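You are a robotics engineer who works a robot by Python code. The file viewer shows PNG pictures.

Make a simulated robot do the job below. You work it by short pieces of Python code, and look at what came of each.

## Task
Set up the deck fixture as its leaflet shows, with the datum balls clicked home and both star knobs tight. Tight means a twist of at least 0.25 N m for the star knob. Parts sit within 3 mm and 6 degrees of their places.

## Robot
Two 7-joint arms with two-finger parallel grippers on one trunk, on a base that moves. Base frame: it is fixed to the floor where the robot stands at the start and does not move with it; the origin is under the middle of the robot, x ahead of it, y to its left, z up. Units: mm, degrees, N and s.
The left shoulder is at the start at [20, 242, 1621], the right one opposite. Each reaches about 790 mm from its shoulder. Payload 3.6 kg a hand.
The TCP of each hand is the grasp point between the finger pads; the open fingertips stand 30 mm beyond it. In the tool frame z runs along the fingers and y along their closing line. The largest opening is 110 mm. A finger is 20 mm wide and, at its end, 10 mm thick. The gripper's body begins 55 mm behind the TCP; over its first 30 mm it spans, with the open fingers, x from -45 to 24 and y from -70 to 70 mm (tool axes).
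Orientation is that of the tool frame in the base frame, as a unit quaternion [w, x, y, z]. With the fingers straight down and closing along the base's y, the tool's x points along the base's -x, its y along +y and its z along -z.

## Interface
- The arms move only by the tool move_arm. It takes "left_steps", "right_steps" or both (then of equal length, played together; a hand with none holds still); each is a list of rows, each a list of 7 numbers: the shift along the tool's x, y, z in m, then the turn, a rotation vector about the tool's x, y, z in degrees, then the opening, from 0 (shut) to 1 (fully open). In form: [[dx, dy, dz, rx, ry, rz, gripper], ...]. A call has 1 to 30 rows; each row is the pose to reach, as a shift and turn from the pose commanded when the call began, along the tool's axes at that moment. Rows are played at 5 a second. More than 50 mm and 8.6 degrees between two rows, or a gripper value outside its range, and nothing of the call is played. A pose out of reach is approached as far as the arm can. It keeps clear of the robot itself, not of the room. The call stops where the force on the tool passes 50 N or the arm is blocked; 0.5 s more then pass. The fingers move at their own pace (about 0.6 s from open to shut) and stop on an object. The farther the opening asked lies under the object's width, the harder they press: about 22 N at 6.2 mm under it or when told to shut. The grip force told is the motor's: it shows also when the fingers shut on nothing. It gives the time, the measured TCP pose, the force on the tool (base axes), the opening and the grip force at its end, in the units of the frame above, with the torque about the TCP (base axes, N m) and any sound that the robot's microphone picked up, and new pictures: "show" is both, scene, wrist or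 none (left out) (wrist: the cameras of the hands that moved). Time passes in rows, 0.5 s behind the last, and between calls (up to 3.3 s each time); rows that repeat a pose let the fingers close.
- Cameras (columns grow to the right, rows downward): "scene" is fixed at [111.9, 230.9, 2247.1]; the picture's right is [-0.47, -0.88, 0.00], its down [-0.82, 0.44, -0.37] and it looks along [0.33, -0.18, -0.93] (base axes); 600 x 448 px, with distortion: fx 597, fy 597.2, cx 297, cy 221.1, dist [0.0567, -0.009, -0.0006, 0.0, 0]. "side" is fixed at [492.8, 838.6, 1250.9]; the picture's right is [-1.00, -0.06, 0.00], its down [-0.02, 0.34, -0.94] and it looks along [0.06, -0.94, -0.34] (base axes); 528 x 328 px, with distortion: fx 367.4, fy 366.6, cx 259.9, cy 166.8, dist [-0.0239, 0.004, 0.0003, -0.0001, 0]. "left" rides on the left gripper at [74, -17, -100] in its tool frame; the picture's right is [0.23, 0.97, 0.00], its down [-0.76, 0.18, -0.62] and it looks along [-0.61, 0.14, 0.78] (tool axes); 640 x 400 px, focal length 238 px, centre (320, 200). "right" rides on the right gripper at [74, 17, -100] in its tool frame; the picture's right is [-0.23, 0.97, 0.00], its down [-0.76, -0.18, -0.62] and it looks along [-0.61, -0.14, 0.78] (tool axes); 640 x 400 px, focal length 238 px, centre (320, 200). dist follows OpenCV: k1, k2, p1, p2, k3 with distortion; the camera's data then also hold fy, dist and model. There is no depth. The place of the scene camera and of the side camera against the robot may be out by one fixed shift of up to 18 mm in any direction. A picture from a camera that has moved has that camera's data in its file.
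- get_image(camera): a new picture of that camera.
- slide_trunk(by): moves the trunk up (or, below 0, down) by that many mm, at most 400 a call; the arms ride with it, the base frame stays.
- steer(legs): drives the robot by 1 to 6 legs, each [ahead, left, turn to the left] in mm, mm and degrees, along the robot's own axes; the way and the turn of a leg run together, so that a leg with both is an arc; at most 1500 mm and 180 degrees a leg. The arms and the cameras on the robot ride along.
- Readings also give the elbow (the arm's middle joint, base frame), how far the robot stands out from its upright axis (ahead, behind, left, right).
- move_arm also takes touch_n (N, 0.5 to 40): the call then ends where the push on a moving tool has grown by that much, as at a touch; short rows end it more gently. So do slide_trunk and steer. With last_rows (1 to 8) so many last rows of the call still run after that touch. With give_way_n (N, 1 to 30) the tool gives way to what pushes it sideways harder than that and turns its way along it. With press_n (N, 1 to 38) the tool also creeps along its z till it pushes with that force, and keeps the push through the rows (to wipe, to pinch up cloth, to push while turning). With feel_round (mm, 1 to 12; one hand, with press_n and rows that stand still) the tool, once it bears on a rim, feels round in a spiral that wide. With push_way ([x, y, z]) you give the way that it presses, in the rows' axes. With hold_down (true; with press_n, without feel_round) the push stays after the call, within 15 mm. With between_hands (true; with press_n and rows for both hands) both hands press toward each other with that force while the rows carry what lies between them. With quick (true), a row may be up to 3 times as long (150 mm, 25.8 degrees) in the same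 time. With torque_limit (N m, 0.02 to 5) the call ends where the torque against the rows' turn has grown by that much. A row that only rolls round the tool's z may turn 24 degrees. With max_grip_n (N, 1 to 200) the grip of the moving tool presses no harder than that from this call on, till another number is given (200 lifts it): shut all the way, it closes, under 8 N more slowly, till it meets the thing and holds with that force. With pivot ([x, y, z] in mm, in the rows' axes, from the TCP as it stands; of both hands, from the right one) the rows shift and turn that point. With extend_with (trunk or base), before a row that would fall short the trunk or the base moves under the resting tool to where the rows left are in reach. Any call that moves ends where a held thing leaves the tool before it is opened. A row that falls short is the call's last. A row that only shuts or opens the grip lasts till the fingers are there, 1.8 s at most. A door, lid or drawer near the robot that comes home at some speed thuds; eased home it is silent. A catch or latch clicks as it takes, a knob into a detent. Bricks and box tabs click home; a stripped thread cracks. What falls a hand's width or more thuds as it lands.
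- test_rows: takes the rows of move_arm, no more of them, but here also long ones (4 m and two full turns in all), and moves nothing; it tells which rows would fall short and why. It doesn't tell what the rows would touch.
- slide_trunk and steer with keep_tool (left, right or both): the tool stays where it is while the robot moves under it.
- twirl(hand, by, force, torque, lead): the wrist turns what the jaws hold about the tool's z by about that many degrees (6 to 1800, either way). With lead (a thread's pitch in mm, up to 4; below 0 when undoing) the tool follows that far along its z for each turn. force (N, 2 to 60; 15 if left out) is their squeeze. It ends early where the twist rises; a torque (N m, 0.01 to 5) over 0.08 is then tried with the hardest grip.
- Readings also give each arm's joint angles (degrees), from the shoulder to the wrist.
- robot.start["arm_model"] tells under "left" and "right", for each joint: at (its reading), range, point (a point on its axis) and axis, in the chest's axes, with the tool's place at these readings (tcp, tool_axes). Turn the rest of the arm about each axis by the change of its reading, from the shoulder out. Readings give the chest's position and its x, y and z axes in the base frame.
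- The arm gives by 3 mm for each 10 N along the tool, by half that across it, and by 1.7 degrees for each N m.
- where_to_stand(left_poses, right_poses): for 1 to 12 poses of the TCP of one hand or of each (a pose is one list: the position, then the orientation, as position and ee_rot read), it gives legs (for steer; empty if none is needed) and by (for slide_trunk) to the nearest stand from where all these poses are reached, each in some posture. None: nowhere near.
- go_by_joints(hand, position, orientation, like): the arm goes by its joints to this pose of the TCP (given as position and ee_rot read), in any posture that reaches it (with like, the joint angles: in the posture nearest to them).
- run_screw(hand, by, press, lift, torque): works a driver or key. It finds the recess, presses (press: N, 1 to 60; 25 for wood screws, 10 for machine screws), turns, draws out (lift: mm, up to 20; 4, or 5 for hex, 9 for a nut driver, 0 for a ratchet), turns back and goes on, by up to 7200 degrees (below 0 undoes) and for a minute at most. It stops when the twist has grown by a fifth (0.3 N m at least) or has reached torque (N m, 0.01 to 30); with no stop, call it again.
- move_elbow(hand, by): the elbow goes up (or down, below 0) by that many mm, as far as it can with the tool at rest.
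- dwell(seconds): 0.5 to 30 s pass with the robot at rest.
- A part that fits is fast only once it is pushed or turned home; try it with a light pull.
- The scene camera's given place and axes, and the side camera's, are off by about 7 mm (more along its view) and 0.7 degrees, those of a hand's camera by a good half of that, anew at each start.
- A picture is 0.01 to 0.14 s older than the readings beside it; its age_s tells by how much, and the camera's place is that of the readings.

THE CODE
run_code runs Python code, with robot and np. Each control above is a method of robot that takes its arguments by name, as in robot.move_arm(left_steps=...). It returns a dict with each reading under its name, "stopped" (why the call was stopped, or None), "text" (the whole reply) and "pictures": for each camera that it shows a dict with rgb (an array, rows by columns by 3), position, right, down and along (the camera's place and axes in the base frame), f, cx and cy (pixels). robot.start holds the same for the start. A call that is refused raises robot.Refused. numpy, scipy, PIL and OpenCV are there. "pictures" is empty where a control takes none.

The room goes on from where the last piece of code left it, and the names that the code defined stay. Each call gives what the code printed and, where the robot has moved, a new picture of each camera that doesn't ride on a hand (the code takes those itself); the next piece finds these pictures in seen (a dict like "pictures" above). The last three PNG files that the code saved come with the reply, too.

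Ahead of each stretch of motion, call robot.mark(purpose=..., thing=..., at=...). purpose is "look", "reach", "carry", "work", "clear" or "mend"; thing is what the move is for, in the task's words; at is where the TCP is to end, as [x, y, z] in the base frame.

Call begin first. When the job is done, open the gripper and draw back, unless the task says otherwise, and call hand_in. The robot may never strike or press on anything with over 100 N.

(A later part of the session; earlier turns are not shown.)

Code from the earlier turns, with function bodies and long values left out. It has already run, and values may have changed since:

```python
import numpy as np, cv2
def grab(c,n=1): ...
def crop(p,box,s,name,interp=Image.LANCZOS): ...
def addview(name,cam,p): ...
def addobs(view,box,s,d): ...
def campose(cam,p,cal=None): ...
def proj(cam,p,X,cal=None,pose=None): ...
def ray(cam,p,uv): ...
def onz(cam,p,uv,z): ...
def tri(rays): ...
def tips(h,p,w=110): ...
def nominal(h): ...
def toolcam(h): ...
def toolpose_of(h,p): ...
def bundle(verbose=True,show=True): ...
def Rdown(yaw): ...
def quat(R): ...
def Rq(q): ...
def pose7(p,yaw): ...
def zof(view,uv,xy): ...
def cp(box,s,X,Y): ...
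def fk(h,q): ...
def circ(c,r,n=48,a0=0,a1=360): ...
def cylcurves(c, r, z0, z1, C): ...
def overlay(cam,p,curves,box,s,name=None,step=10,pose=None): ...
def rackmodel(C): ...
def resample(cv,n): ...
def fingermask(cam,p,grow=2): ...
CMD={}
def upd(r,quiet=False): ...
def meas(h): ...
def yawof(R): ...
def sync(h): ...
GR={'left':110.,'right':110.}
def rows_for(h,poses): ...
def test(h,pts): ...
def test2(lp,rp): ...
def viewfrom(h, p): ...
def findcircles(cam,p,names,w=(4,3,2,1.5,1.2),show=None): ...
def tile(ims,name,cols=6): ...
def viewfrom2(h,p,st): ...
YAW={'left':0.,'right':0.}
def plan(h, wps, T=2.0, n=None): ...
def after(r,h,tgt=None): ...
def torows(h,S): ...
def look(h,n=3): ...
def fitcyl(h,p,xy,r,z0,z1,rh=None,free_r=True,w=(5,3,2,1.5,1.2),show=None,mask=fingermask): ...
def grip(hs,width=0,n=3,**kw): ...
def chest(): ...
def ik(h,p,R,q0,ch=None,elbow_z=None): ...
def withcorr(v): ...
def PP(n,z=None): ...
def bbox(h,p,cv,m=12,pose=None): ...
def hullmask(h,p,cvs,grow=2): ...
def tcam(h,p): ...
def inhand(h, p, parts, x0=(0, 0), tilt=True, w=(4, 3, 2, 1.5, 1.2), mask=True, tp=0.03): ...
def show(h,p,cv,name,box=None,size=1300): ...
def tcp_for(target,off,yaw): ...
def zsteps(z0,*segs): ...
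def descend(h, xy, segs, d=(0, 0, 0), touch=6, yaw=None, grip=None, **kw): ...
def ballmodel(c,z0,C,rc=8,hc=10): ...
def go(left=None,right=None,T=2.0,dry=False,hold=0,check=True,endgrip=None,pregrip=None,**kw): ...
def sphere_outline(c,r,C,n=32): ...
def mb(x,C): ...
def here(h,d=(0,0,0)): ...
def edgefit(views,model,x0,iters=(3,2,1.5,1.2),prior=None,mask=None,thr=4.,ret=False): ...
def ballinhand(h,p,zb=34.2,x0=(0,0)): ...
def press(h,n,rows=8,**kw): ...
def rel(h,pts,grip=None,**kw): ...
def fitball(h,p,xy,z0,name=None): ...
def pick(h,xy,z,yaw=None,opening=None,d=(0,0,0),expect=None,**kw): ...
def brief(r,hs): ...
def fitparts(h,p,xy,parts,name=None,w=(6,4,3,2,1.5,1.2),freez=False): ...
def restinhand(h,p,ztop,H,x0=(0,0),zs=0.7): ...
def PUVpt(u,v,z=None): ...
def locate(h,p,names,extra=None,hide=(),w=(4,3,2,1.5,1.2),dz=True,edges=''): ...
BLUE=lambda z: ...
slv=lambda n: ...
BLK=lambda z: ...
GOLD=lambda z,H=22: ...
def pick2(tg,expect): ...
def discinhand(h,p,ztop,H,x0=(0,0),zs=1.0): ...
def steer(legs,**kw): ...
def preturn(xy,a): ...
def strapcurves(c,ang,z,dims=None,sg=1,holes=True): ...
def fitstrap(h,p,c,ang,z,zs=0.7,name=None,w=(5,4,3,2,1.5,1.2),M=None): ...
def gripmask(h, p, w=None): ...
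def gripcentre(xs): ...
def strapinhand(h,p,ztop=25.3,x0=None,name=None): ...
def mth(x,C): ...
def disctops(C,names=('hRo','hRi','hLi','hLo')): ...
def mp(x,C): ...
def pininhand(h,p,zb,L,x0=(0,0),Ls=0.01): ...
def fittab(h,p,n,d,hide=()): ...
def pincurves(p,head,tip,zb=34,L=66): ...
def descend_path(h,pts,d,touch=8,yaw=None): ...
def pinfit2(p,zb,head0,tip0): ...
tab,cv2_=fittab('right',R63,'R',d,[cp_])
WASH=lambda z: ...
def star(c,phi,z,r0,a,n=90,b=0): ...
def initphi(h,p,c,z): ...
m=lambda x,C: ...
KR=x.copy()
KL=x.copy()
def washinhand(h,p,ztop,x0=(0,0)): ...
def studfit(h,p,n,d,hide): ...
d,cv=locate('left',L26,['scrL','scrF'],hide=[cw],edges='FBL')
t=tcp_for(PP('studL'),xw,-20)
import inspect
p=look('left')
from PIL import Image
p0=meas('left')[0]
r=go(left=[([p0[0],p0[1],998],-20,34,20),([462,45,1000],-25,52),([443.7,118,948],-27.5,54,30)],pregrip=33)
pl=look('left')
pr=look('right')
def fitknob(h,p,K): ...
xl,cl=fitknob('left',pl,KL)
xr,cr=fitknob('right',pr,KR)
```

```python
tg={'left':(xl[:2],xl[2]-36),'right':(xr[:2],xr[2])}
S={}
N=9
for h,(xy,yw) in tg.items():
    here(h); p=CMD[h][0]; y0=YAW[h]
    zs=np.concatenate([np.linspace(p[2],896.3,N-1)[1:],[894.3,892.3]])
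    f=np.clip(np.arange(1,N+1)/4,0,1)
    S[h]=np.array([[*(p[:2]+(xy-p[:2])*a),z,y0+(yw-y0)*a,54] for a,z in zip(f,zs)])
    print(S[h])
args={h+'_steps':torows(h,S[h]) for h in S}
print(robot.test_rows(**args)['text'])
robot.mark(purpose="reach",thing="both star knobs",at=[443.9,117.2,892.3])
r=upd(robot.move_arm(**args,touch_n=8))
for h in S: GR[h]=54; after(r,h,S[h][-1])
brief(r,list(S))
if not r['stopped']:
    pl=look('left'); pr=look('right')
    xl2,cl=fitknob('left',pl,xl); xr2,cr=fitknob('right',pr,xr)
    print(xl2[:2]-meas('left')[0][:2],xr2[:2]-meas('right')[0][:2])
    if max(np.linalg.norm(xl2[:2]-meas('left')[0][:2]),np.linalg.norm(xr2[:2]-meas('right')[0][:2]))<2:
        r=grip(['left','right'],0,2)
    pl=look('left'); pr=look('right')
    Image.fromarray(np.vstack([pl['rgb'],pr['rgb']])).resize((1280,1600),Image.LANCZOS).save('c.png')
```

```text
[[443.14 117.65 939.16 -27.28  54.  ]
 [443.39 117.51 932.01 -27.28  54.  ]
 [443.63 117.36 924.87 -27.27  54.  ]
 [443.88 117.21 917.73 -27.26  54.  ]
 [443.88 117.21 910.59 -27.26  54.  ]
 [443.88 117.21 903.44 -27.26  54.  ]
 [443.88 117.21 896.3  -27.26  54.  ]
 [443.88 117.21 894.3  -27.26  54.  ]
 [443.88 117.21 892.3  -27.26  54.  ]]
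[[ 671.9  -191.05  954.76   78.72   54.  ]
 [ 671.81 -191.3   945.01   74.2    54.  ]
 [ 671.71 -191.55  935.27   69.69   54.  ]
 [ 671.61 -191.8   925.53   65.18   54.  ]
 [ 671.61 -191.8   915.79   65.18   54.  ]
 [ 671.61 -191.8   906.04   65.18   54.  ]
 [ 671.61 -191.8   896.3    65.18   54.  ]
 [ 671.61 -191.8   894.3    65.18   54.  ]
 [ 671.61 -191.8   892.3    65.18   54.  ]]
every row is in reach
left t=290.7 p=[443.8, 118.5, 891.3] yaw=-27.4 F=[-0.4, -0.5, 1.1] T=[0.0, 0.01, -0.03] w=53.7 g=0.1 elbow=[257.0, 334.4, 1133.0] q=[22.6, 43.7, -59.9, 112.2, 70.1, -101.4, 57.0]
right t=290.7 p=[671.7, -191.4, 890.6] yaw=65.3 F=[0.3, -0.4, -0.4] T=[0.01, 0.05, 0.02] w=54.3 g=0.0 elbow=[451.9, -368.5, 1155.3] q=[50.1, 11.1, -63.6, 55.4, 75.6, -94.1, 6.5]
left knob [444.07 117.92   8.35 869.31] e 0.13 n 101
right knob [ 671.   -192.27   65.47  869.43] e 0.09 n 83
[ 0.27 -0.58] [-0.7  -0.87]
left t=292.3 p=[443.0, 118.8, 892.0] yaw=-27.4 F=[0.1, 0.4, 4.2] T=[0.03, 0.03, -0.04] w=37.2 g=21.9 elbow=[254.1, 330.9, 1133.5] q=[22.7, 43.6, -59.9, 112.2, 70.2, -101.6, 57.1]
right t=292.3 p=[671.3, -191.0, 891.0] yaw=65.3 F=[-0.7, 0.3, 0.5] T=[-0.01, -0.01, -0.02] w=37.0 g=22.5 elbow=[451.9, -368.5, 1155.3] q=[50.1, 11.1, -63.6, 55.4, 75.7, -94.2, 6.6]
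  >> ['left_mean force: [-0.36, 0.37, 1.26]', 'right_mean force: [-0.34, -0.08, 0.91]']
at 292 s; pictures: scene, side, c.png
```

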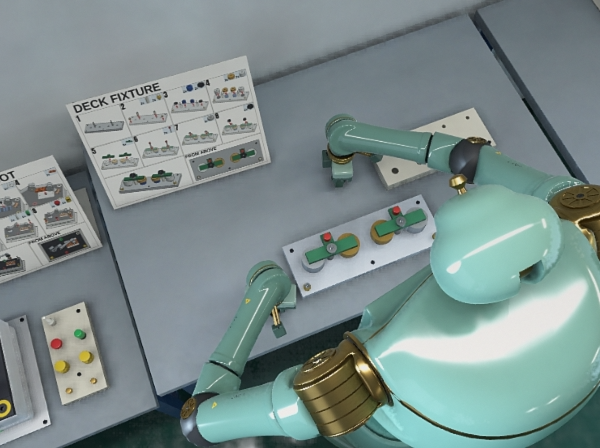

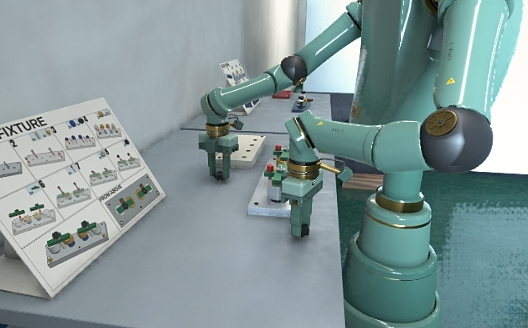

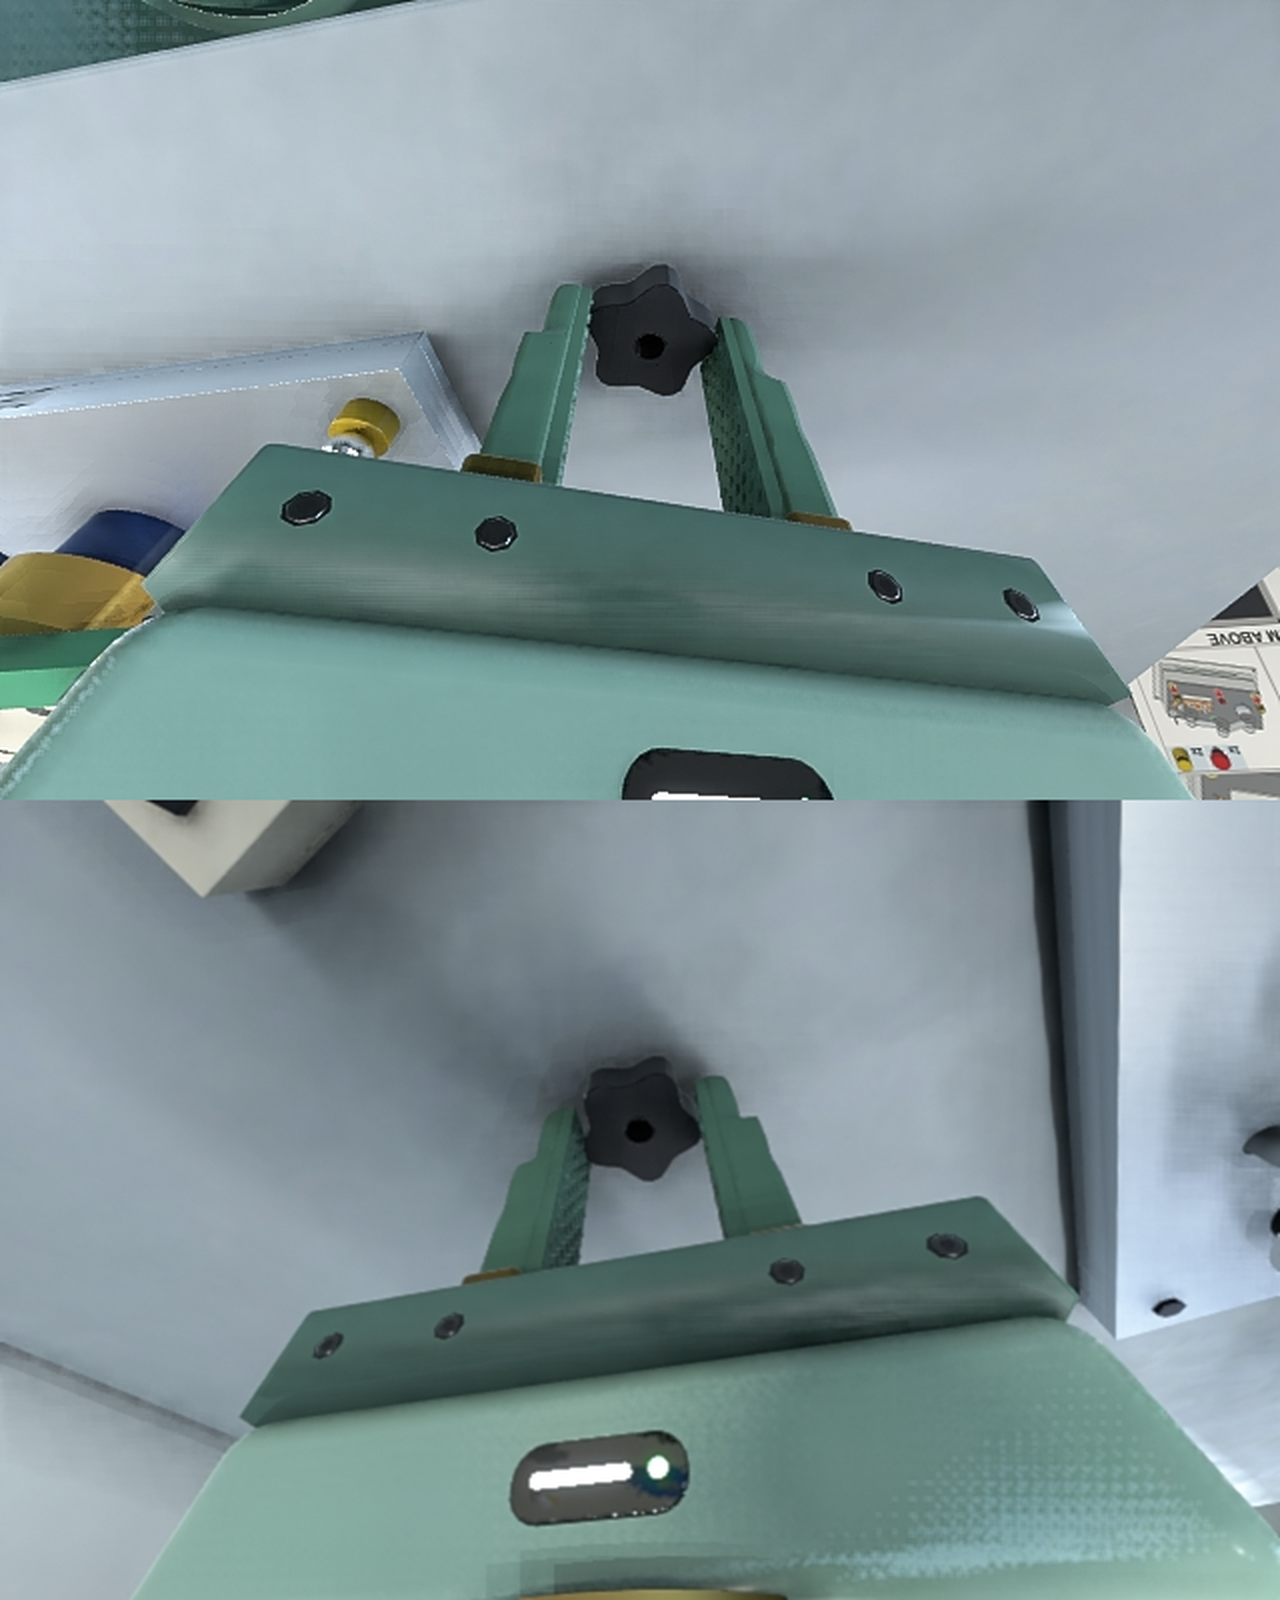

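```python
def knobinhand(h,p,x0):
    q=tcam(h,p)
    def m(x,C):
        s=star(x[:2],x[3],x[2],17.5,2.27); cv=[np.vstack([s,s[:1]]),circ([x[0],x[1],x[2]],4.2,24)]
        return [c+np.stack([0*c[:,0],0*c[:,0],x[4]*(c[:,0]-x[0])+x[5]*(c[:,1]-x[1])],1) for c in cv]
    x,e,k=edgefit([(h,q,None)],m,[*x0,0,0],prior=[5,3,.7,8,.005,.003],mask=lambda c,pp:fingermask(c,pp,1),ret=True,iters=(4,3,2,1.5,1.2))
    print(h,'knob in hand',x[:4],'tilt',np.degrees(x[4:]),'e %.2f n %d'%(e,k)); return x,[p['tcp']+c@p['Rt'].T for c in m(x,None)]
def phitool(h,phi):
    v=meas(h)[1].T@np.array([np.cos(np.radians(phi)),np.sin(np.radians(phi)),0]); return np.degrees(np.arctan2(v[1],v[0]))%72
kl,cl=knobinhand('left',pl,[0,0,22.3,phitool('left',xl[2])])
kr,cr=knobinhand('right',pr,[0,0,21.4,phitool('right',xr[2])])
show('left',pl,cl,'a.png'); show('right',pr,cr,'b.png')
tL=tcp_for(PP('studL',0),kl,-27.3); print(tL)
robot.mark(purpose="carry",thing="left star knob",at=[tL[0],tL[1],985])
p0=meas('left')[0]; here('left')
r=go(left=[([p0[0],p0[1],930],None,None,20),([455,75,1005],None,None),([tL[0],tL[1]+10,1008],None,None),([tL[0],tL[1],1000],-27.3,None,10)])
pl=look('left')
kl2,cl=knobinhand('left',pl,kl[:4])
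Image.fromarray(pl['rgb']).resize((1280,800),Image.LANCZOS).save('c.png')
```

```text
left knob in hand [-0.51  0.05 22.65 72.03] tilt [-0.02 -0.02] e 0.12 n 90
right knob in hand [ 1.25 -0.29 21.76 35.65] tilt [ 0.03 -0.  ] e 0.13 n 84
[488.7  -64.57]
left t=294.8 p=[489.2, -67.3, 999.5] yaw=-27.4 F=[0.0, 0.2, -0.1] T=[-0.02, -0.01, -0.01] w=37.2 g=22.2 elbow=[388.7, 198.8, 1139.7] q=[45.8, 14.9, -71.1, 106.3, 95.1, -130.9, 93.7]
left knob in hand [-0.54  0.05 22.72 72.14] tilt [ 0.04 -0.03] e 0.12 n 84
at 295 s; pictures: scene, side, a.png, b.png, c.png
```

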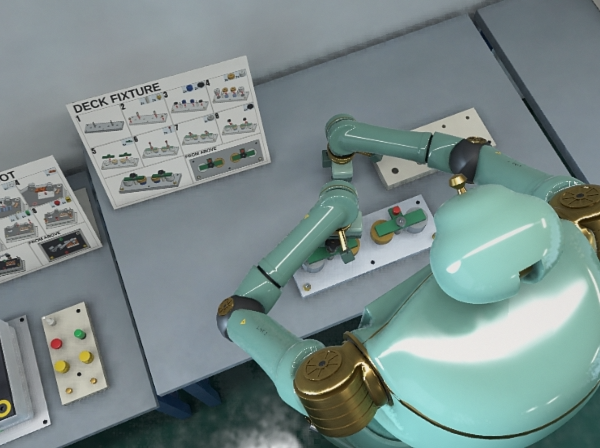

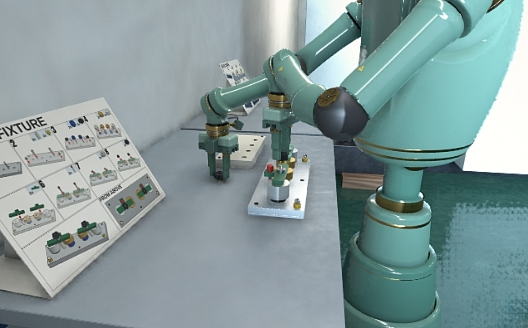

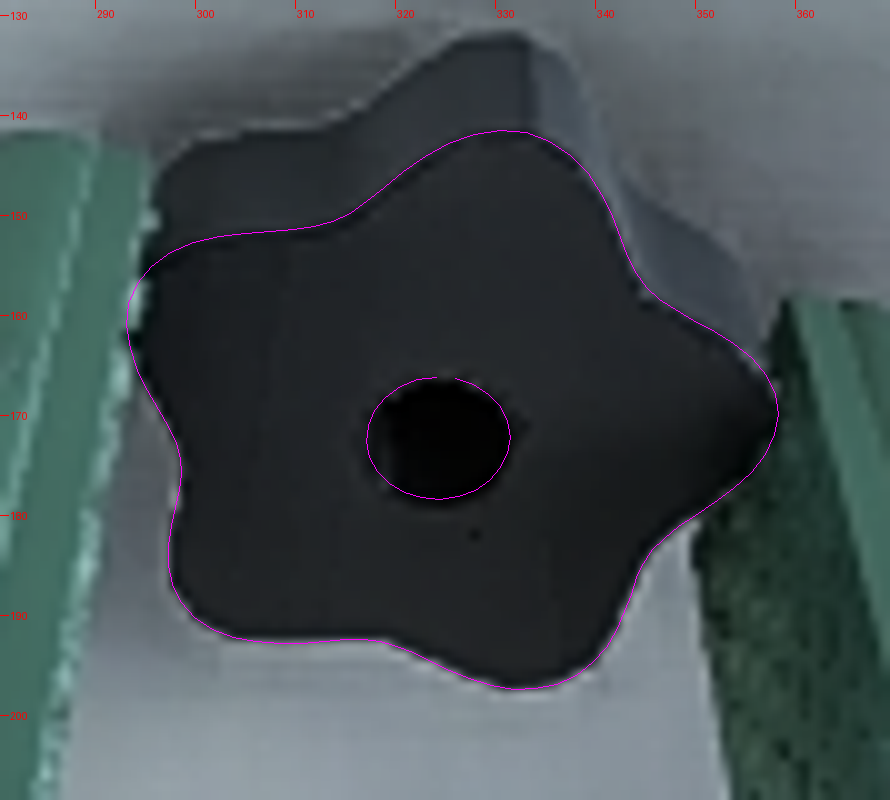

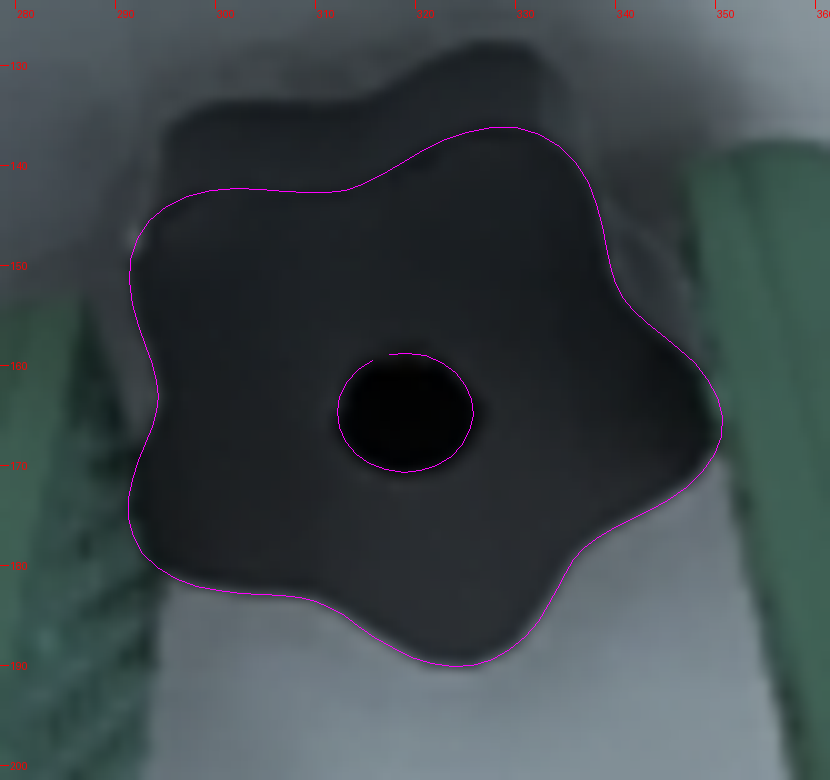

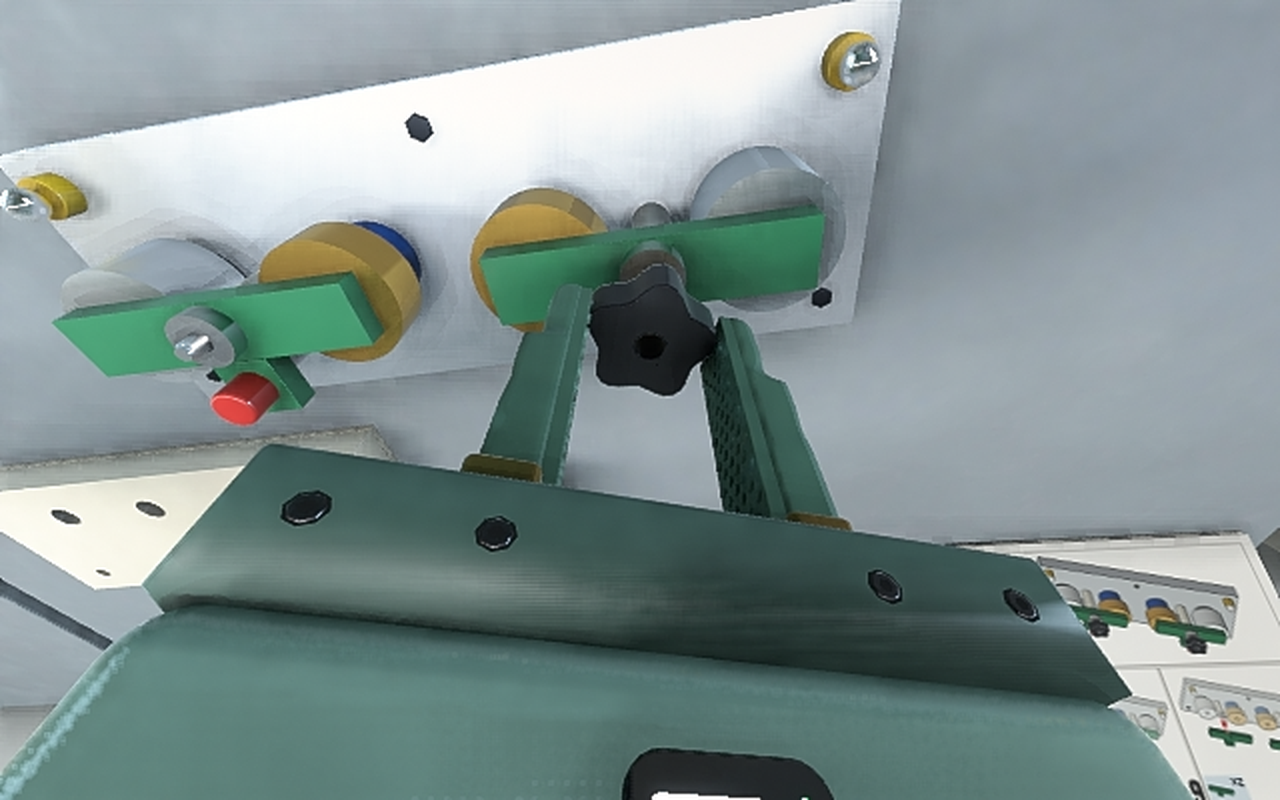

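```python
C=campose('left',pl)[0]
hide=[circ(PP(n,915.2),27,24) for n in('hLo','hLi','hRi','hRo')]
d,cv=locate('left',pl,['scrL','scrF'],hide=hide,edges='FBL')
print('true',meas('left')[0]-d,'want',tL)
cv2_=cv+[circ(PP('studL',935)+d,12,32),circ(PP('studR',935)+d,12,32),circ(PP('studR',942.5)+d,3.75,32),circ(PP('studL',869.5)+d,6,32)]
overlay('left',pl,cv2_,(60,0,480,240),3,'a.png')
s=grab('side',3); crop
gc=Image.fromarray(s['rgb'].astype(np.uint8)).crop((245,130,325,220)).resize((960,1080),Image.LANCZOS); gc.save('b.png')
```

```text
Traceback (most recent call last):
  File "code101", line 3, in <module>
    d,cv=locate('left',pl,['scrL','scrF'],hide=hide,edges='FBL')
         ~~~~~~^^^^^^^^^^^^^^^^^^^^^^^^^^^^^^^^^^^^^^^^^^^^^^^^^
  File "code55", line 19, in locate
    M=fingermask(h,p)|(hullmask(h,p,hide) if len(hide) else False)
                       ~~~~~~~~^^^^^^^^^^
  File "code31", line 11, in hullmask
    uv=proj(h,p,np.concatenate(cv)); cv2.fillConvexPoly(m,cv2.convexHull(uv.round().astype(np.int32)),1)
  File "code6", line 30, in proj
    q=(np.atleast_2d(X)-C)@R
       ~~~~~~~~~~~~~~~~^~
ValueError: operands could not be broadcast together with shapes (1,72) (3,)
at 295 s; pictures: none, as the robot has not moved
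```

```python
hide=[[circ(PP(n,915.2),27,24),circ(PP(n,869.5),22,24)] for n in('hLo','hLi','hRi','hRo')]
d,cv=locate('left',pl,['scrL','scrF'],hide=hide,edges='FBL')
print('true',meas('left')[0]-d,'want',tL)
cv2_=cv+[circ(PP('studL',935)+d,12,32),circ(PP('studR',935)+d,12,32),circ(PP('studR',942.5)+d,3.75,32),circ(PP('studL',869.5)+d,6,32)]
overlay('left',pl,cv2_,(60,0,480,240),3,'a.png')
s=grab('side',3)
gc=Image.fromarray(s['rgb'].astype(np.uint8)).crop((245,130,325,220)).resize((960,1080),Image.LANCZOS); gc.save('b.png')
```

```text
left plate seen off by [-0.26 -0.97  1.17 -0.01] e 0.15 n 129
true [489.46 -66.33 998.33] want [488.7  -64.57]
at 295 s; pictures: a.png, b.png
```

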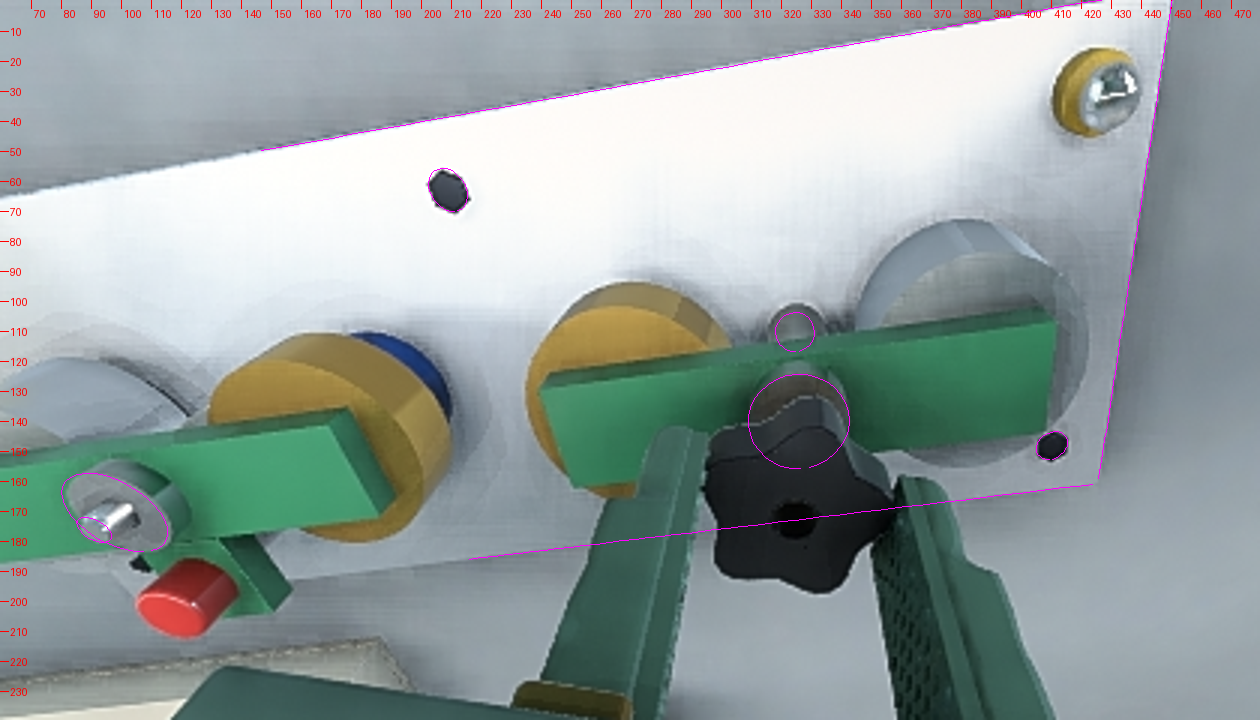

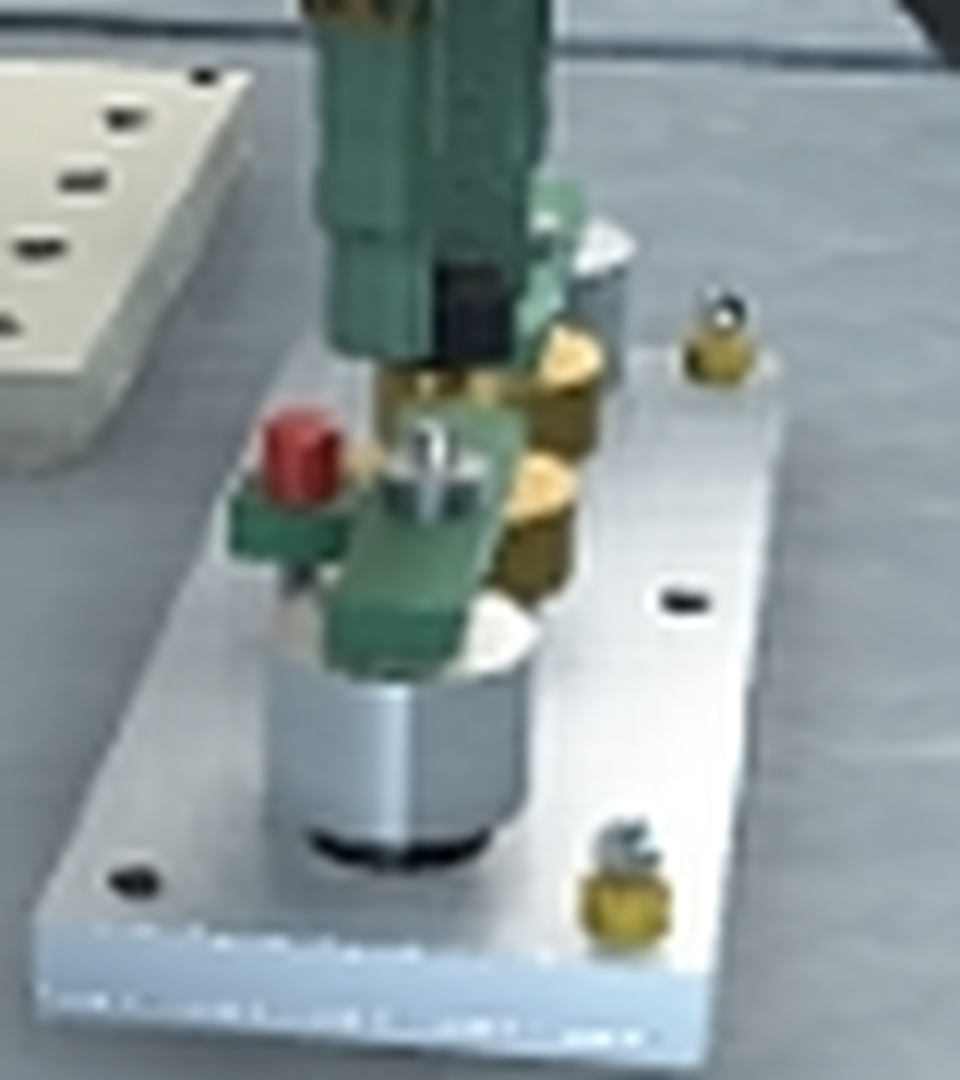

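```python
robot.mark(purpose="carry",thing="left star knob",at=[tL[0],tL[1],986])
r=descend('left',tL,[(990,2.1),(982,1.0)],d,touch=4,yaw=-27.3)
print(r['text'])
pl=look('left')
d,cv=locate('left',pl,['scrL','scrF'],hide=hide,edges='FBL')
print('true',meas('left')[0]-d,'want',tL)
kl3,cl=knobinhand('left',pl,kl[:4])
Image.fromarray(pl['rgb']).resize((1280,800),Image.LANCZOS).save('c.png')
s=grab('side',3)
gc=Image.fromarray(s['rgb'].astype(np.uint8)).crop((245,130,325,220)).resize((960,1080),Image.LANCZOS); gc.save('b.png')
```

```text
left t=297.8 p=[487.5, -65.1, 985.2] yaw=-27.4 F=[-2.2, -0.6, 1.0] T=[-0.03, 0.03, 0.04] w=37.2 g=22.0 elbow=[381.0, 199.7, 1133.3] q=[43.9, 15.1, -70.9, 105.1, 91.7, -128.8, 90.9]
  >> ["stopped in row 12 (left hand): the force on the tool changed by as much as was asked; the commanded pose now lies on the row's line, as far along as the tool got"]
time: 297.8
left_position: [487.5, -65.1, 985.2]
left_ee_rot: [-0.001, 0.237, 0.972, -0.001]
left_wrist_force: [-2.2, -0.6, 1.0]
left_wrist_torque: [-0.03, 0.03, 0.04]
left_width: 37.2
left_gripper_force: 22.0
left_joint angles: [43.9, 15.1, -70.9, 105.1, 91.7, -128.8, 90.9]
left_elbow: [381.0, 199.7, 1133.3]
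right_position: [671.4, -191.2, 890.9]
right_ee_rot: [-0.001, -0.54, 0.842, -0.001]
right_wrist_force: [-0.5, -0.2, 0.7]
right_wrist_torque: [-0.03, -0.04, -0.02]
right_width: 37.0
right_gripper_force: 21.9
right_joint angles: [50.1, 11.1, -63.6, 55.5, 75.7, -94.3, 6.7]
right_elbow: [451.9, -368.5, 1155.3]
left joints allow a turn about the tool's z of: [260.0, -80.0]
trunk travel left (down, up): [-470.0, 293.0]
robot x, y, heading: [156.8, -118.8, 4.5]
stands out: [565.0, 296.0, 357.0, 355.0]
chest position: [173.0, -113.5, 1356.7]
chest axes: [[0.996, 0.0811, -0.0386], [-0.0811, 0.9967, 0.0001], [0.0385, 0.0031, 0.9993]]
stops so far: 1, the hardest at 63 N
stopped in row 12 (left hand): the force on the tool changed by as much as was asked; the commanded pose now lies on the row's line, as far along as the tool got
left plate seen off by [-1.38 -0.79  0.32 -0.07] e 0.19 n 117
true [488.88 -64.31 984.88] want [488.7  -64.57]
left knob in hand [-0.55 -0.01 22.74 72.27] tilt [ 0.06 -0.06] e 0.14 n 79
at 298 s; pictures: scene, side, c.png, b.png
```

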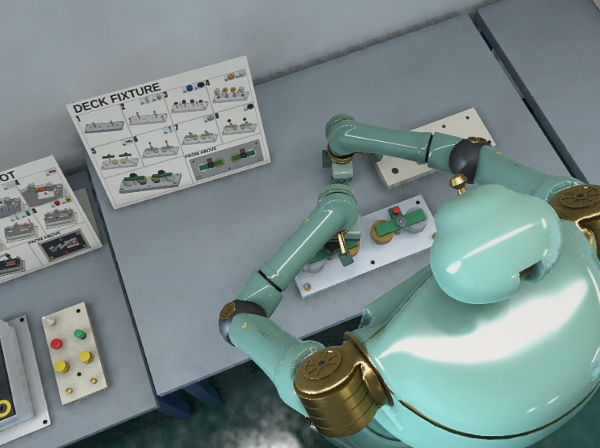

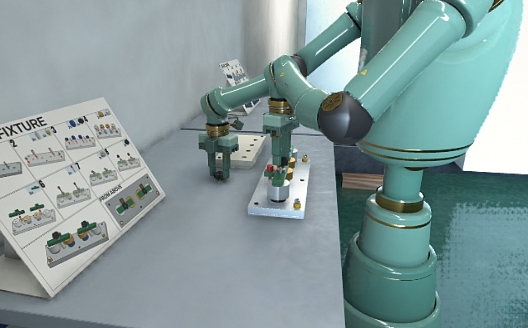

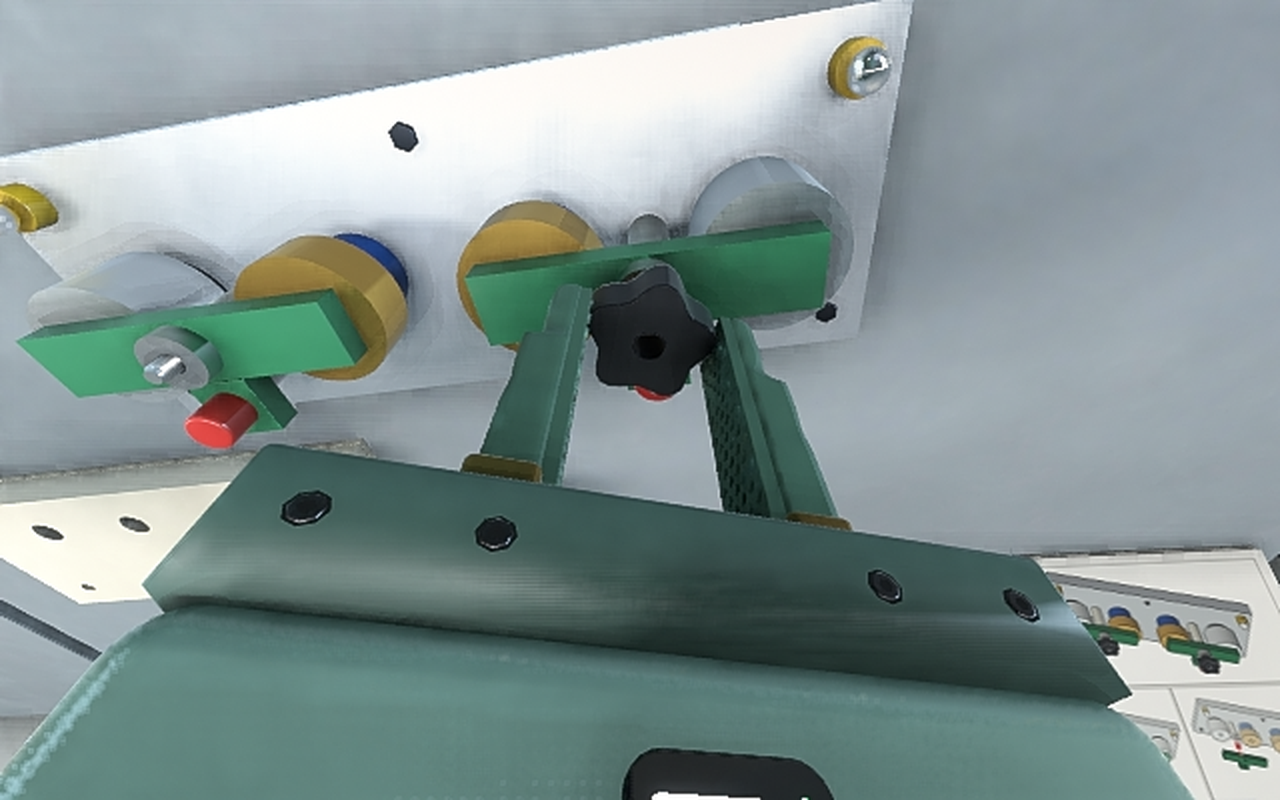

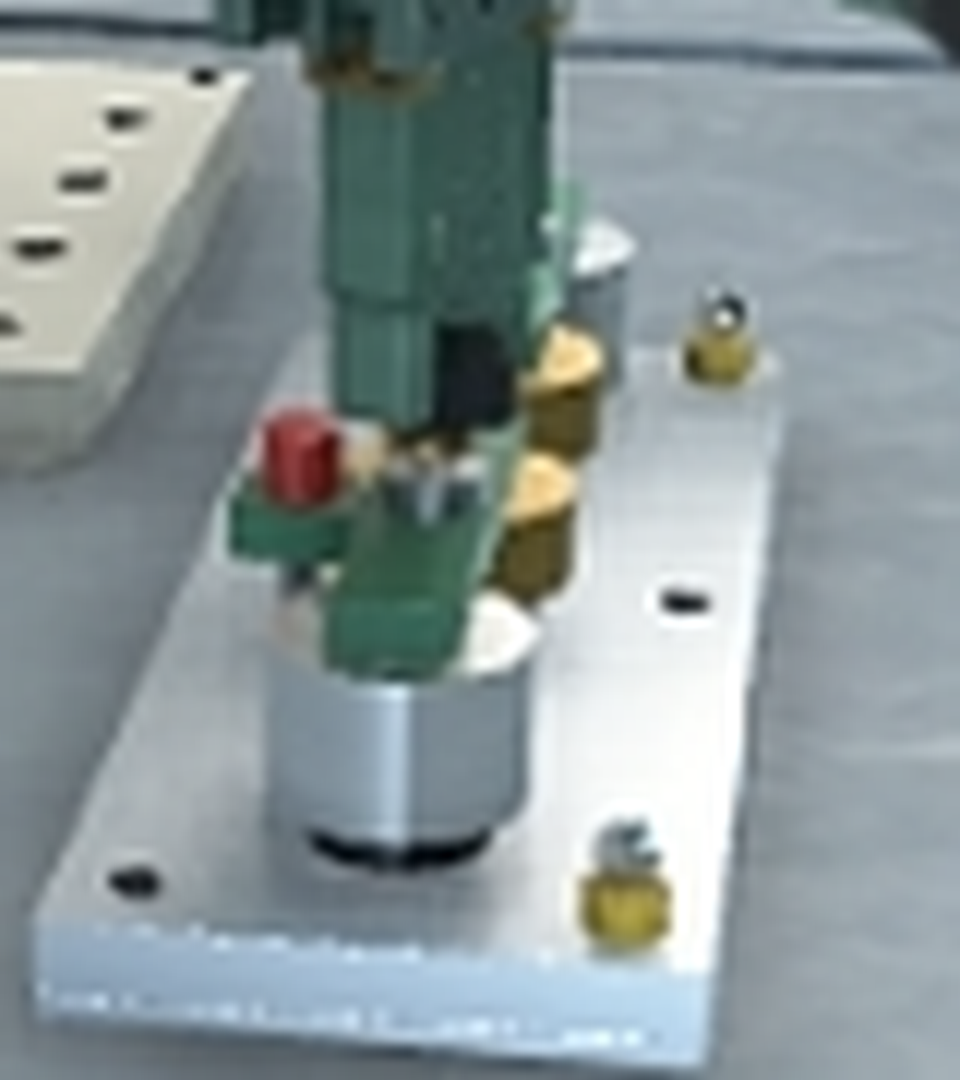

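```python
rows=[[0,0,0,0,0,a,0] for a in [0,0,6,18]+list(range(36,217,18))]
print(len(rows),robot.test_rows(left_steps=rows)['text'])
robot.mark(purpose="work",thing="left star knob",at=[488.7,-64.6,984])
r=upd(robot.move_arm(left_steps=rows,press_n=5,torque_limit=0.15))
YAW['left']=-27.3-216; after(r,'left'); brief(r,['left']); print([l for l in r['text'].split('\n') if 'allow' in l])
pl=look('left')
Image.fromarray(pl['rgb']).resize((1280,800),Image.LANCZOS).save('c.png')
kl3,cl=knobinhand('left',pl,kl[:4])
d,cv=locate('left',pl,['scrL','scrF'],hide=hide,edges='FBL')
print('true',meas('left')[0]-d)
```

```text
15 every row is in reach
left t=301.3 p=[488.0, -64.3, 984.1] yaw=117.2 F=[0.6, -2.8, 4.8] T=[0.02, -0.01, 0.03] w=37.2 g=22.0 elbow=[397.0, 208.6, 1144.4] q=[47.6, 16.5, -75.3, 105.5, 91.3, -123.3, -125.2]
["left joints allow a turn about the tool's z of: [40.0, -290.0]"]
left knob in hand [-1.08  0.3  23.22 72.03] tilt [-0.08  0.05] e 0.19 n 71
left plate seen off by [-1.76  0.46 -0.27  0.06] e 0.16 n 120
true [489.76 -64.76 984.37]
at 301 s; pictures: scene, side, c.png
```

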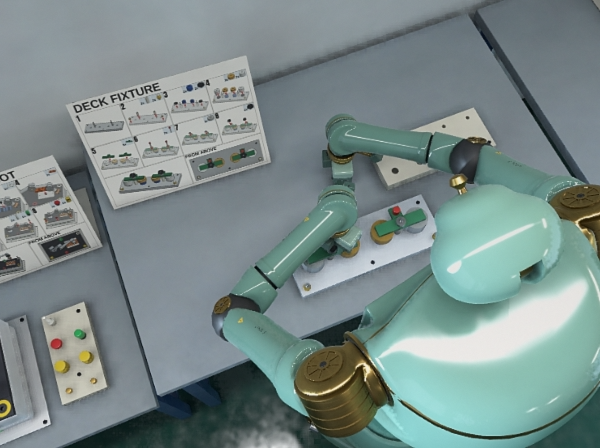

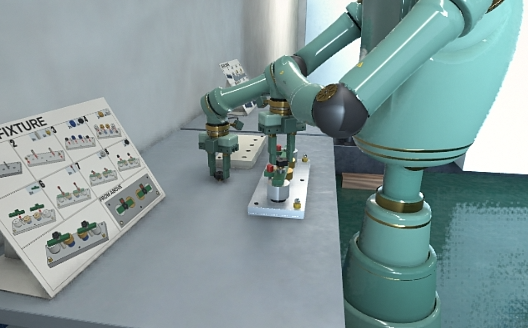

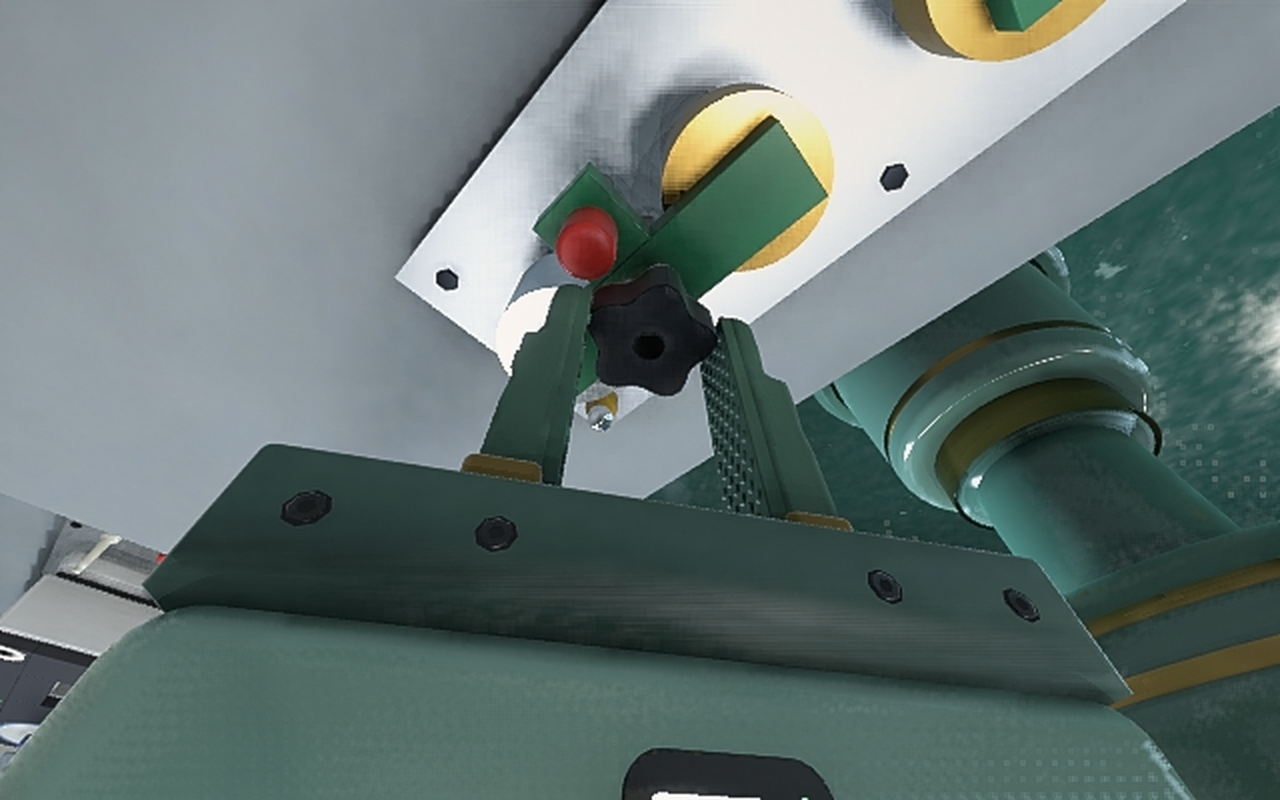

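```python
robot.mark(purpose="work",thing="left star knob",at=[488.7,-64.6,980.5])
r=upd(robot.twirl(hand='left',by=1080,force=15,torque=0.4,lead=1.25))
print(r['text'])
after(r,'left'); GR['left']=r['left_width']
pl=look('left')
Image.fromarray(pl['rgb']).resize((1280,800),Image.LANCZOS).save('c.png')
d,cv=locate('left',pl,['scrL','scrF'],hide=hide,edges='FBL')
print('true',meas('left')[0]-d,YAW)
```

```text
time: 366.9
left_position: [489.0, -64.6, 979.7]
left_ee_rot: [0.008, 0.849, -0.529, 0.0]
left_wrist_force: [0.2, -0.1, 0.2]
left_mean force: [-0.18, -0.21, -0.42]
left_wrist_torque: [0.01, 0.05, 0.02]
left_width: 57.3
left_gripper_force: 0.0
left_joint angles: [72.7, 16.7, -103.7, 104.5, 93.9, -91.0, -128.8]
left_elbow: [455.5, 213.2, 1247.0]
right_position: [671.5, -191.1, 890.9]
right_ee_rot: [-0.001, -0.54, 0.842, -0.001]
right_wrist_force: [0.3, -0.2, 1.3]
right_mean force: [0.06, -0.04, 1.44]
right_wrist_torque: [0.0, 0.0, -0.03]
right_width: 37.0
right_gripper_force: 22.1
right_joint angles: [50.1, 11.1, -63.6, 55.6, 75.7, -94.3, 6.7]
right_elbow: [451.9, -368.5, 1155.3]
trunk travel left (down, up): [-470.0, 293.0]
robot x, y, heading: [156.8, -118.8, 4.5]
stands out: [565.0, 296.0, 363.0, 355.0]
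chest position: [173.2, -113.4, 1356.5]
chest axes: [[0.996, 0.081, -0.0388], [-0.0811, 0.9967, 0.0], [0.0387, 0.0032, 0.9992]]
stops so far: 1, the hardest at 63 N
fingers rolled: 1080.0
strokes: 7
left plate seen off by [-1.88  0.53 -0.33 -0.01] e 0.16 n 120
true [490.88 -65.13 980.03] {'left': -243.8561998354183, 'right': np.float64(65.3466027157815)}
at 367 s; pictures: scene, side, c.png
```

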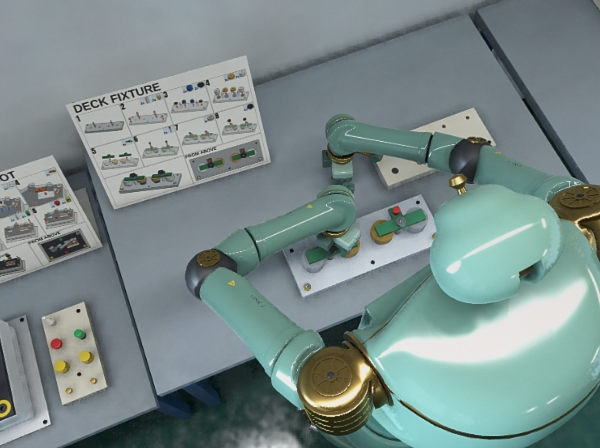

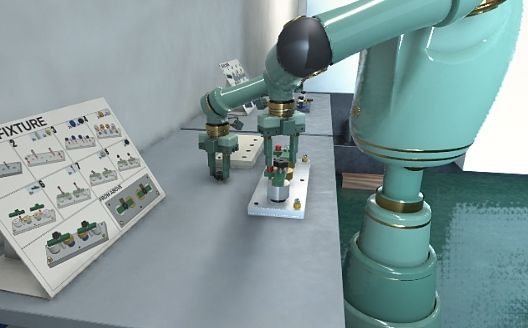

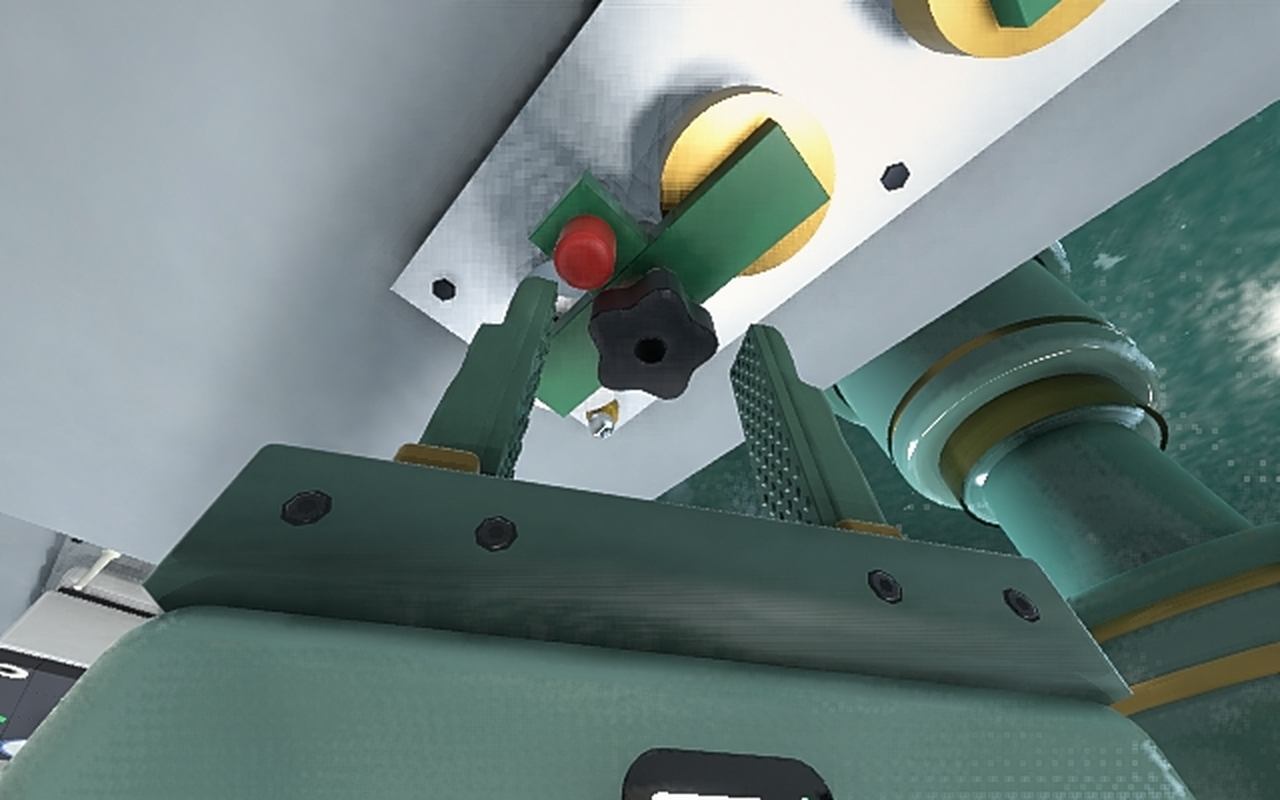

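```python
def knobonstud(h,p,name,d,z0):
    c=PP(name,0)[:2]+d[:2]; phi=initphi(h,p,c,z0+d[2])
    def m(x,C):
        s=star(x[:2],x[2],x[3],17.5,2.27); return [np.vstack([s,s[:1]]),circ([x[0],x[1],x[3]],4.2,24)]
    x,e,k=edgefit([(h,p,None)],m,[c[0],c[1],phi,z0+d[2]],prior=[.3,.3,8,3],mask=lambda c,pp:gripmask(c,pp),ret=True,iters=(4,3,2,1.5,1.2))
    print(h,'knob off axis',x[:2]-c,'phi %.1f top %.2f e %.2f n %d'%(x[2],x[3]-d[2],e,k)); return x,m(x,None)
x,cv=knobonstud('left',pl,'studL',d,958)
show('left',pl,cv,'a.png')
s=grab('side',3)
gc=Image.fromarray(s['rgb'].astype(np.uint8)).crop((245,130,325,220)).resize((960,1080),Image.LANCZOS); gc.save('b.png')
```

```text
left knob off axis [0.13 0.42] phi 8.8 top 957.77 e 0.17 n 92
at 367 s; pictures: a.png, b.png
```

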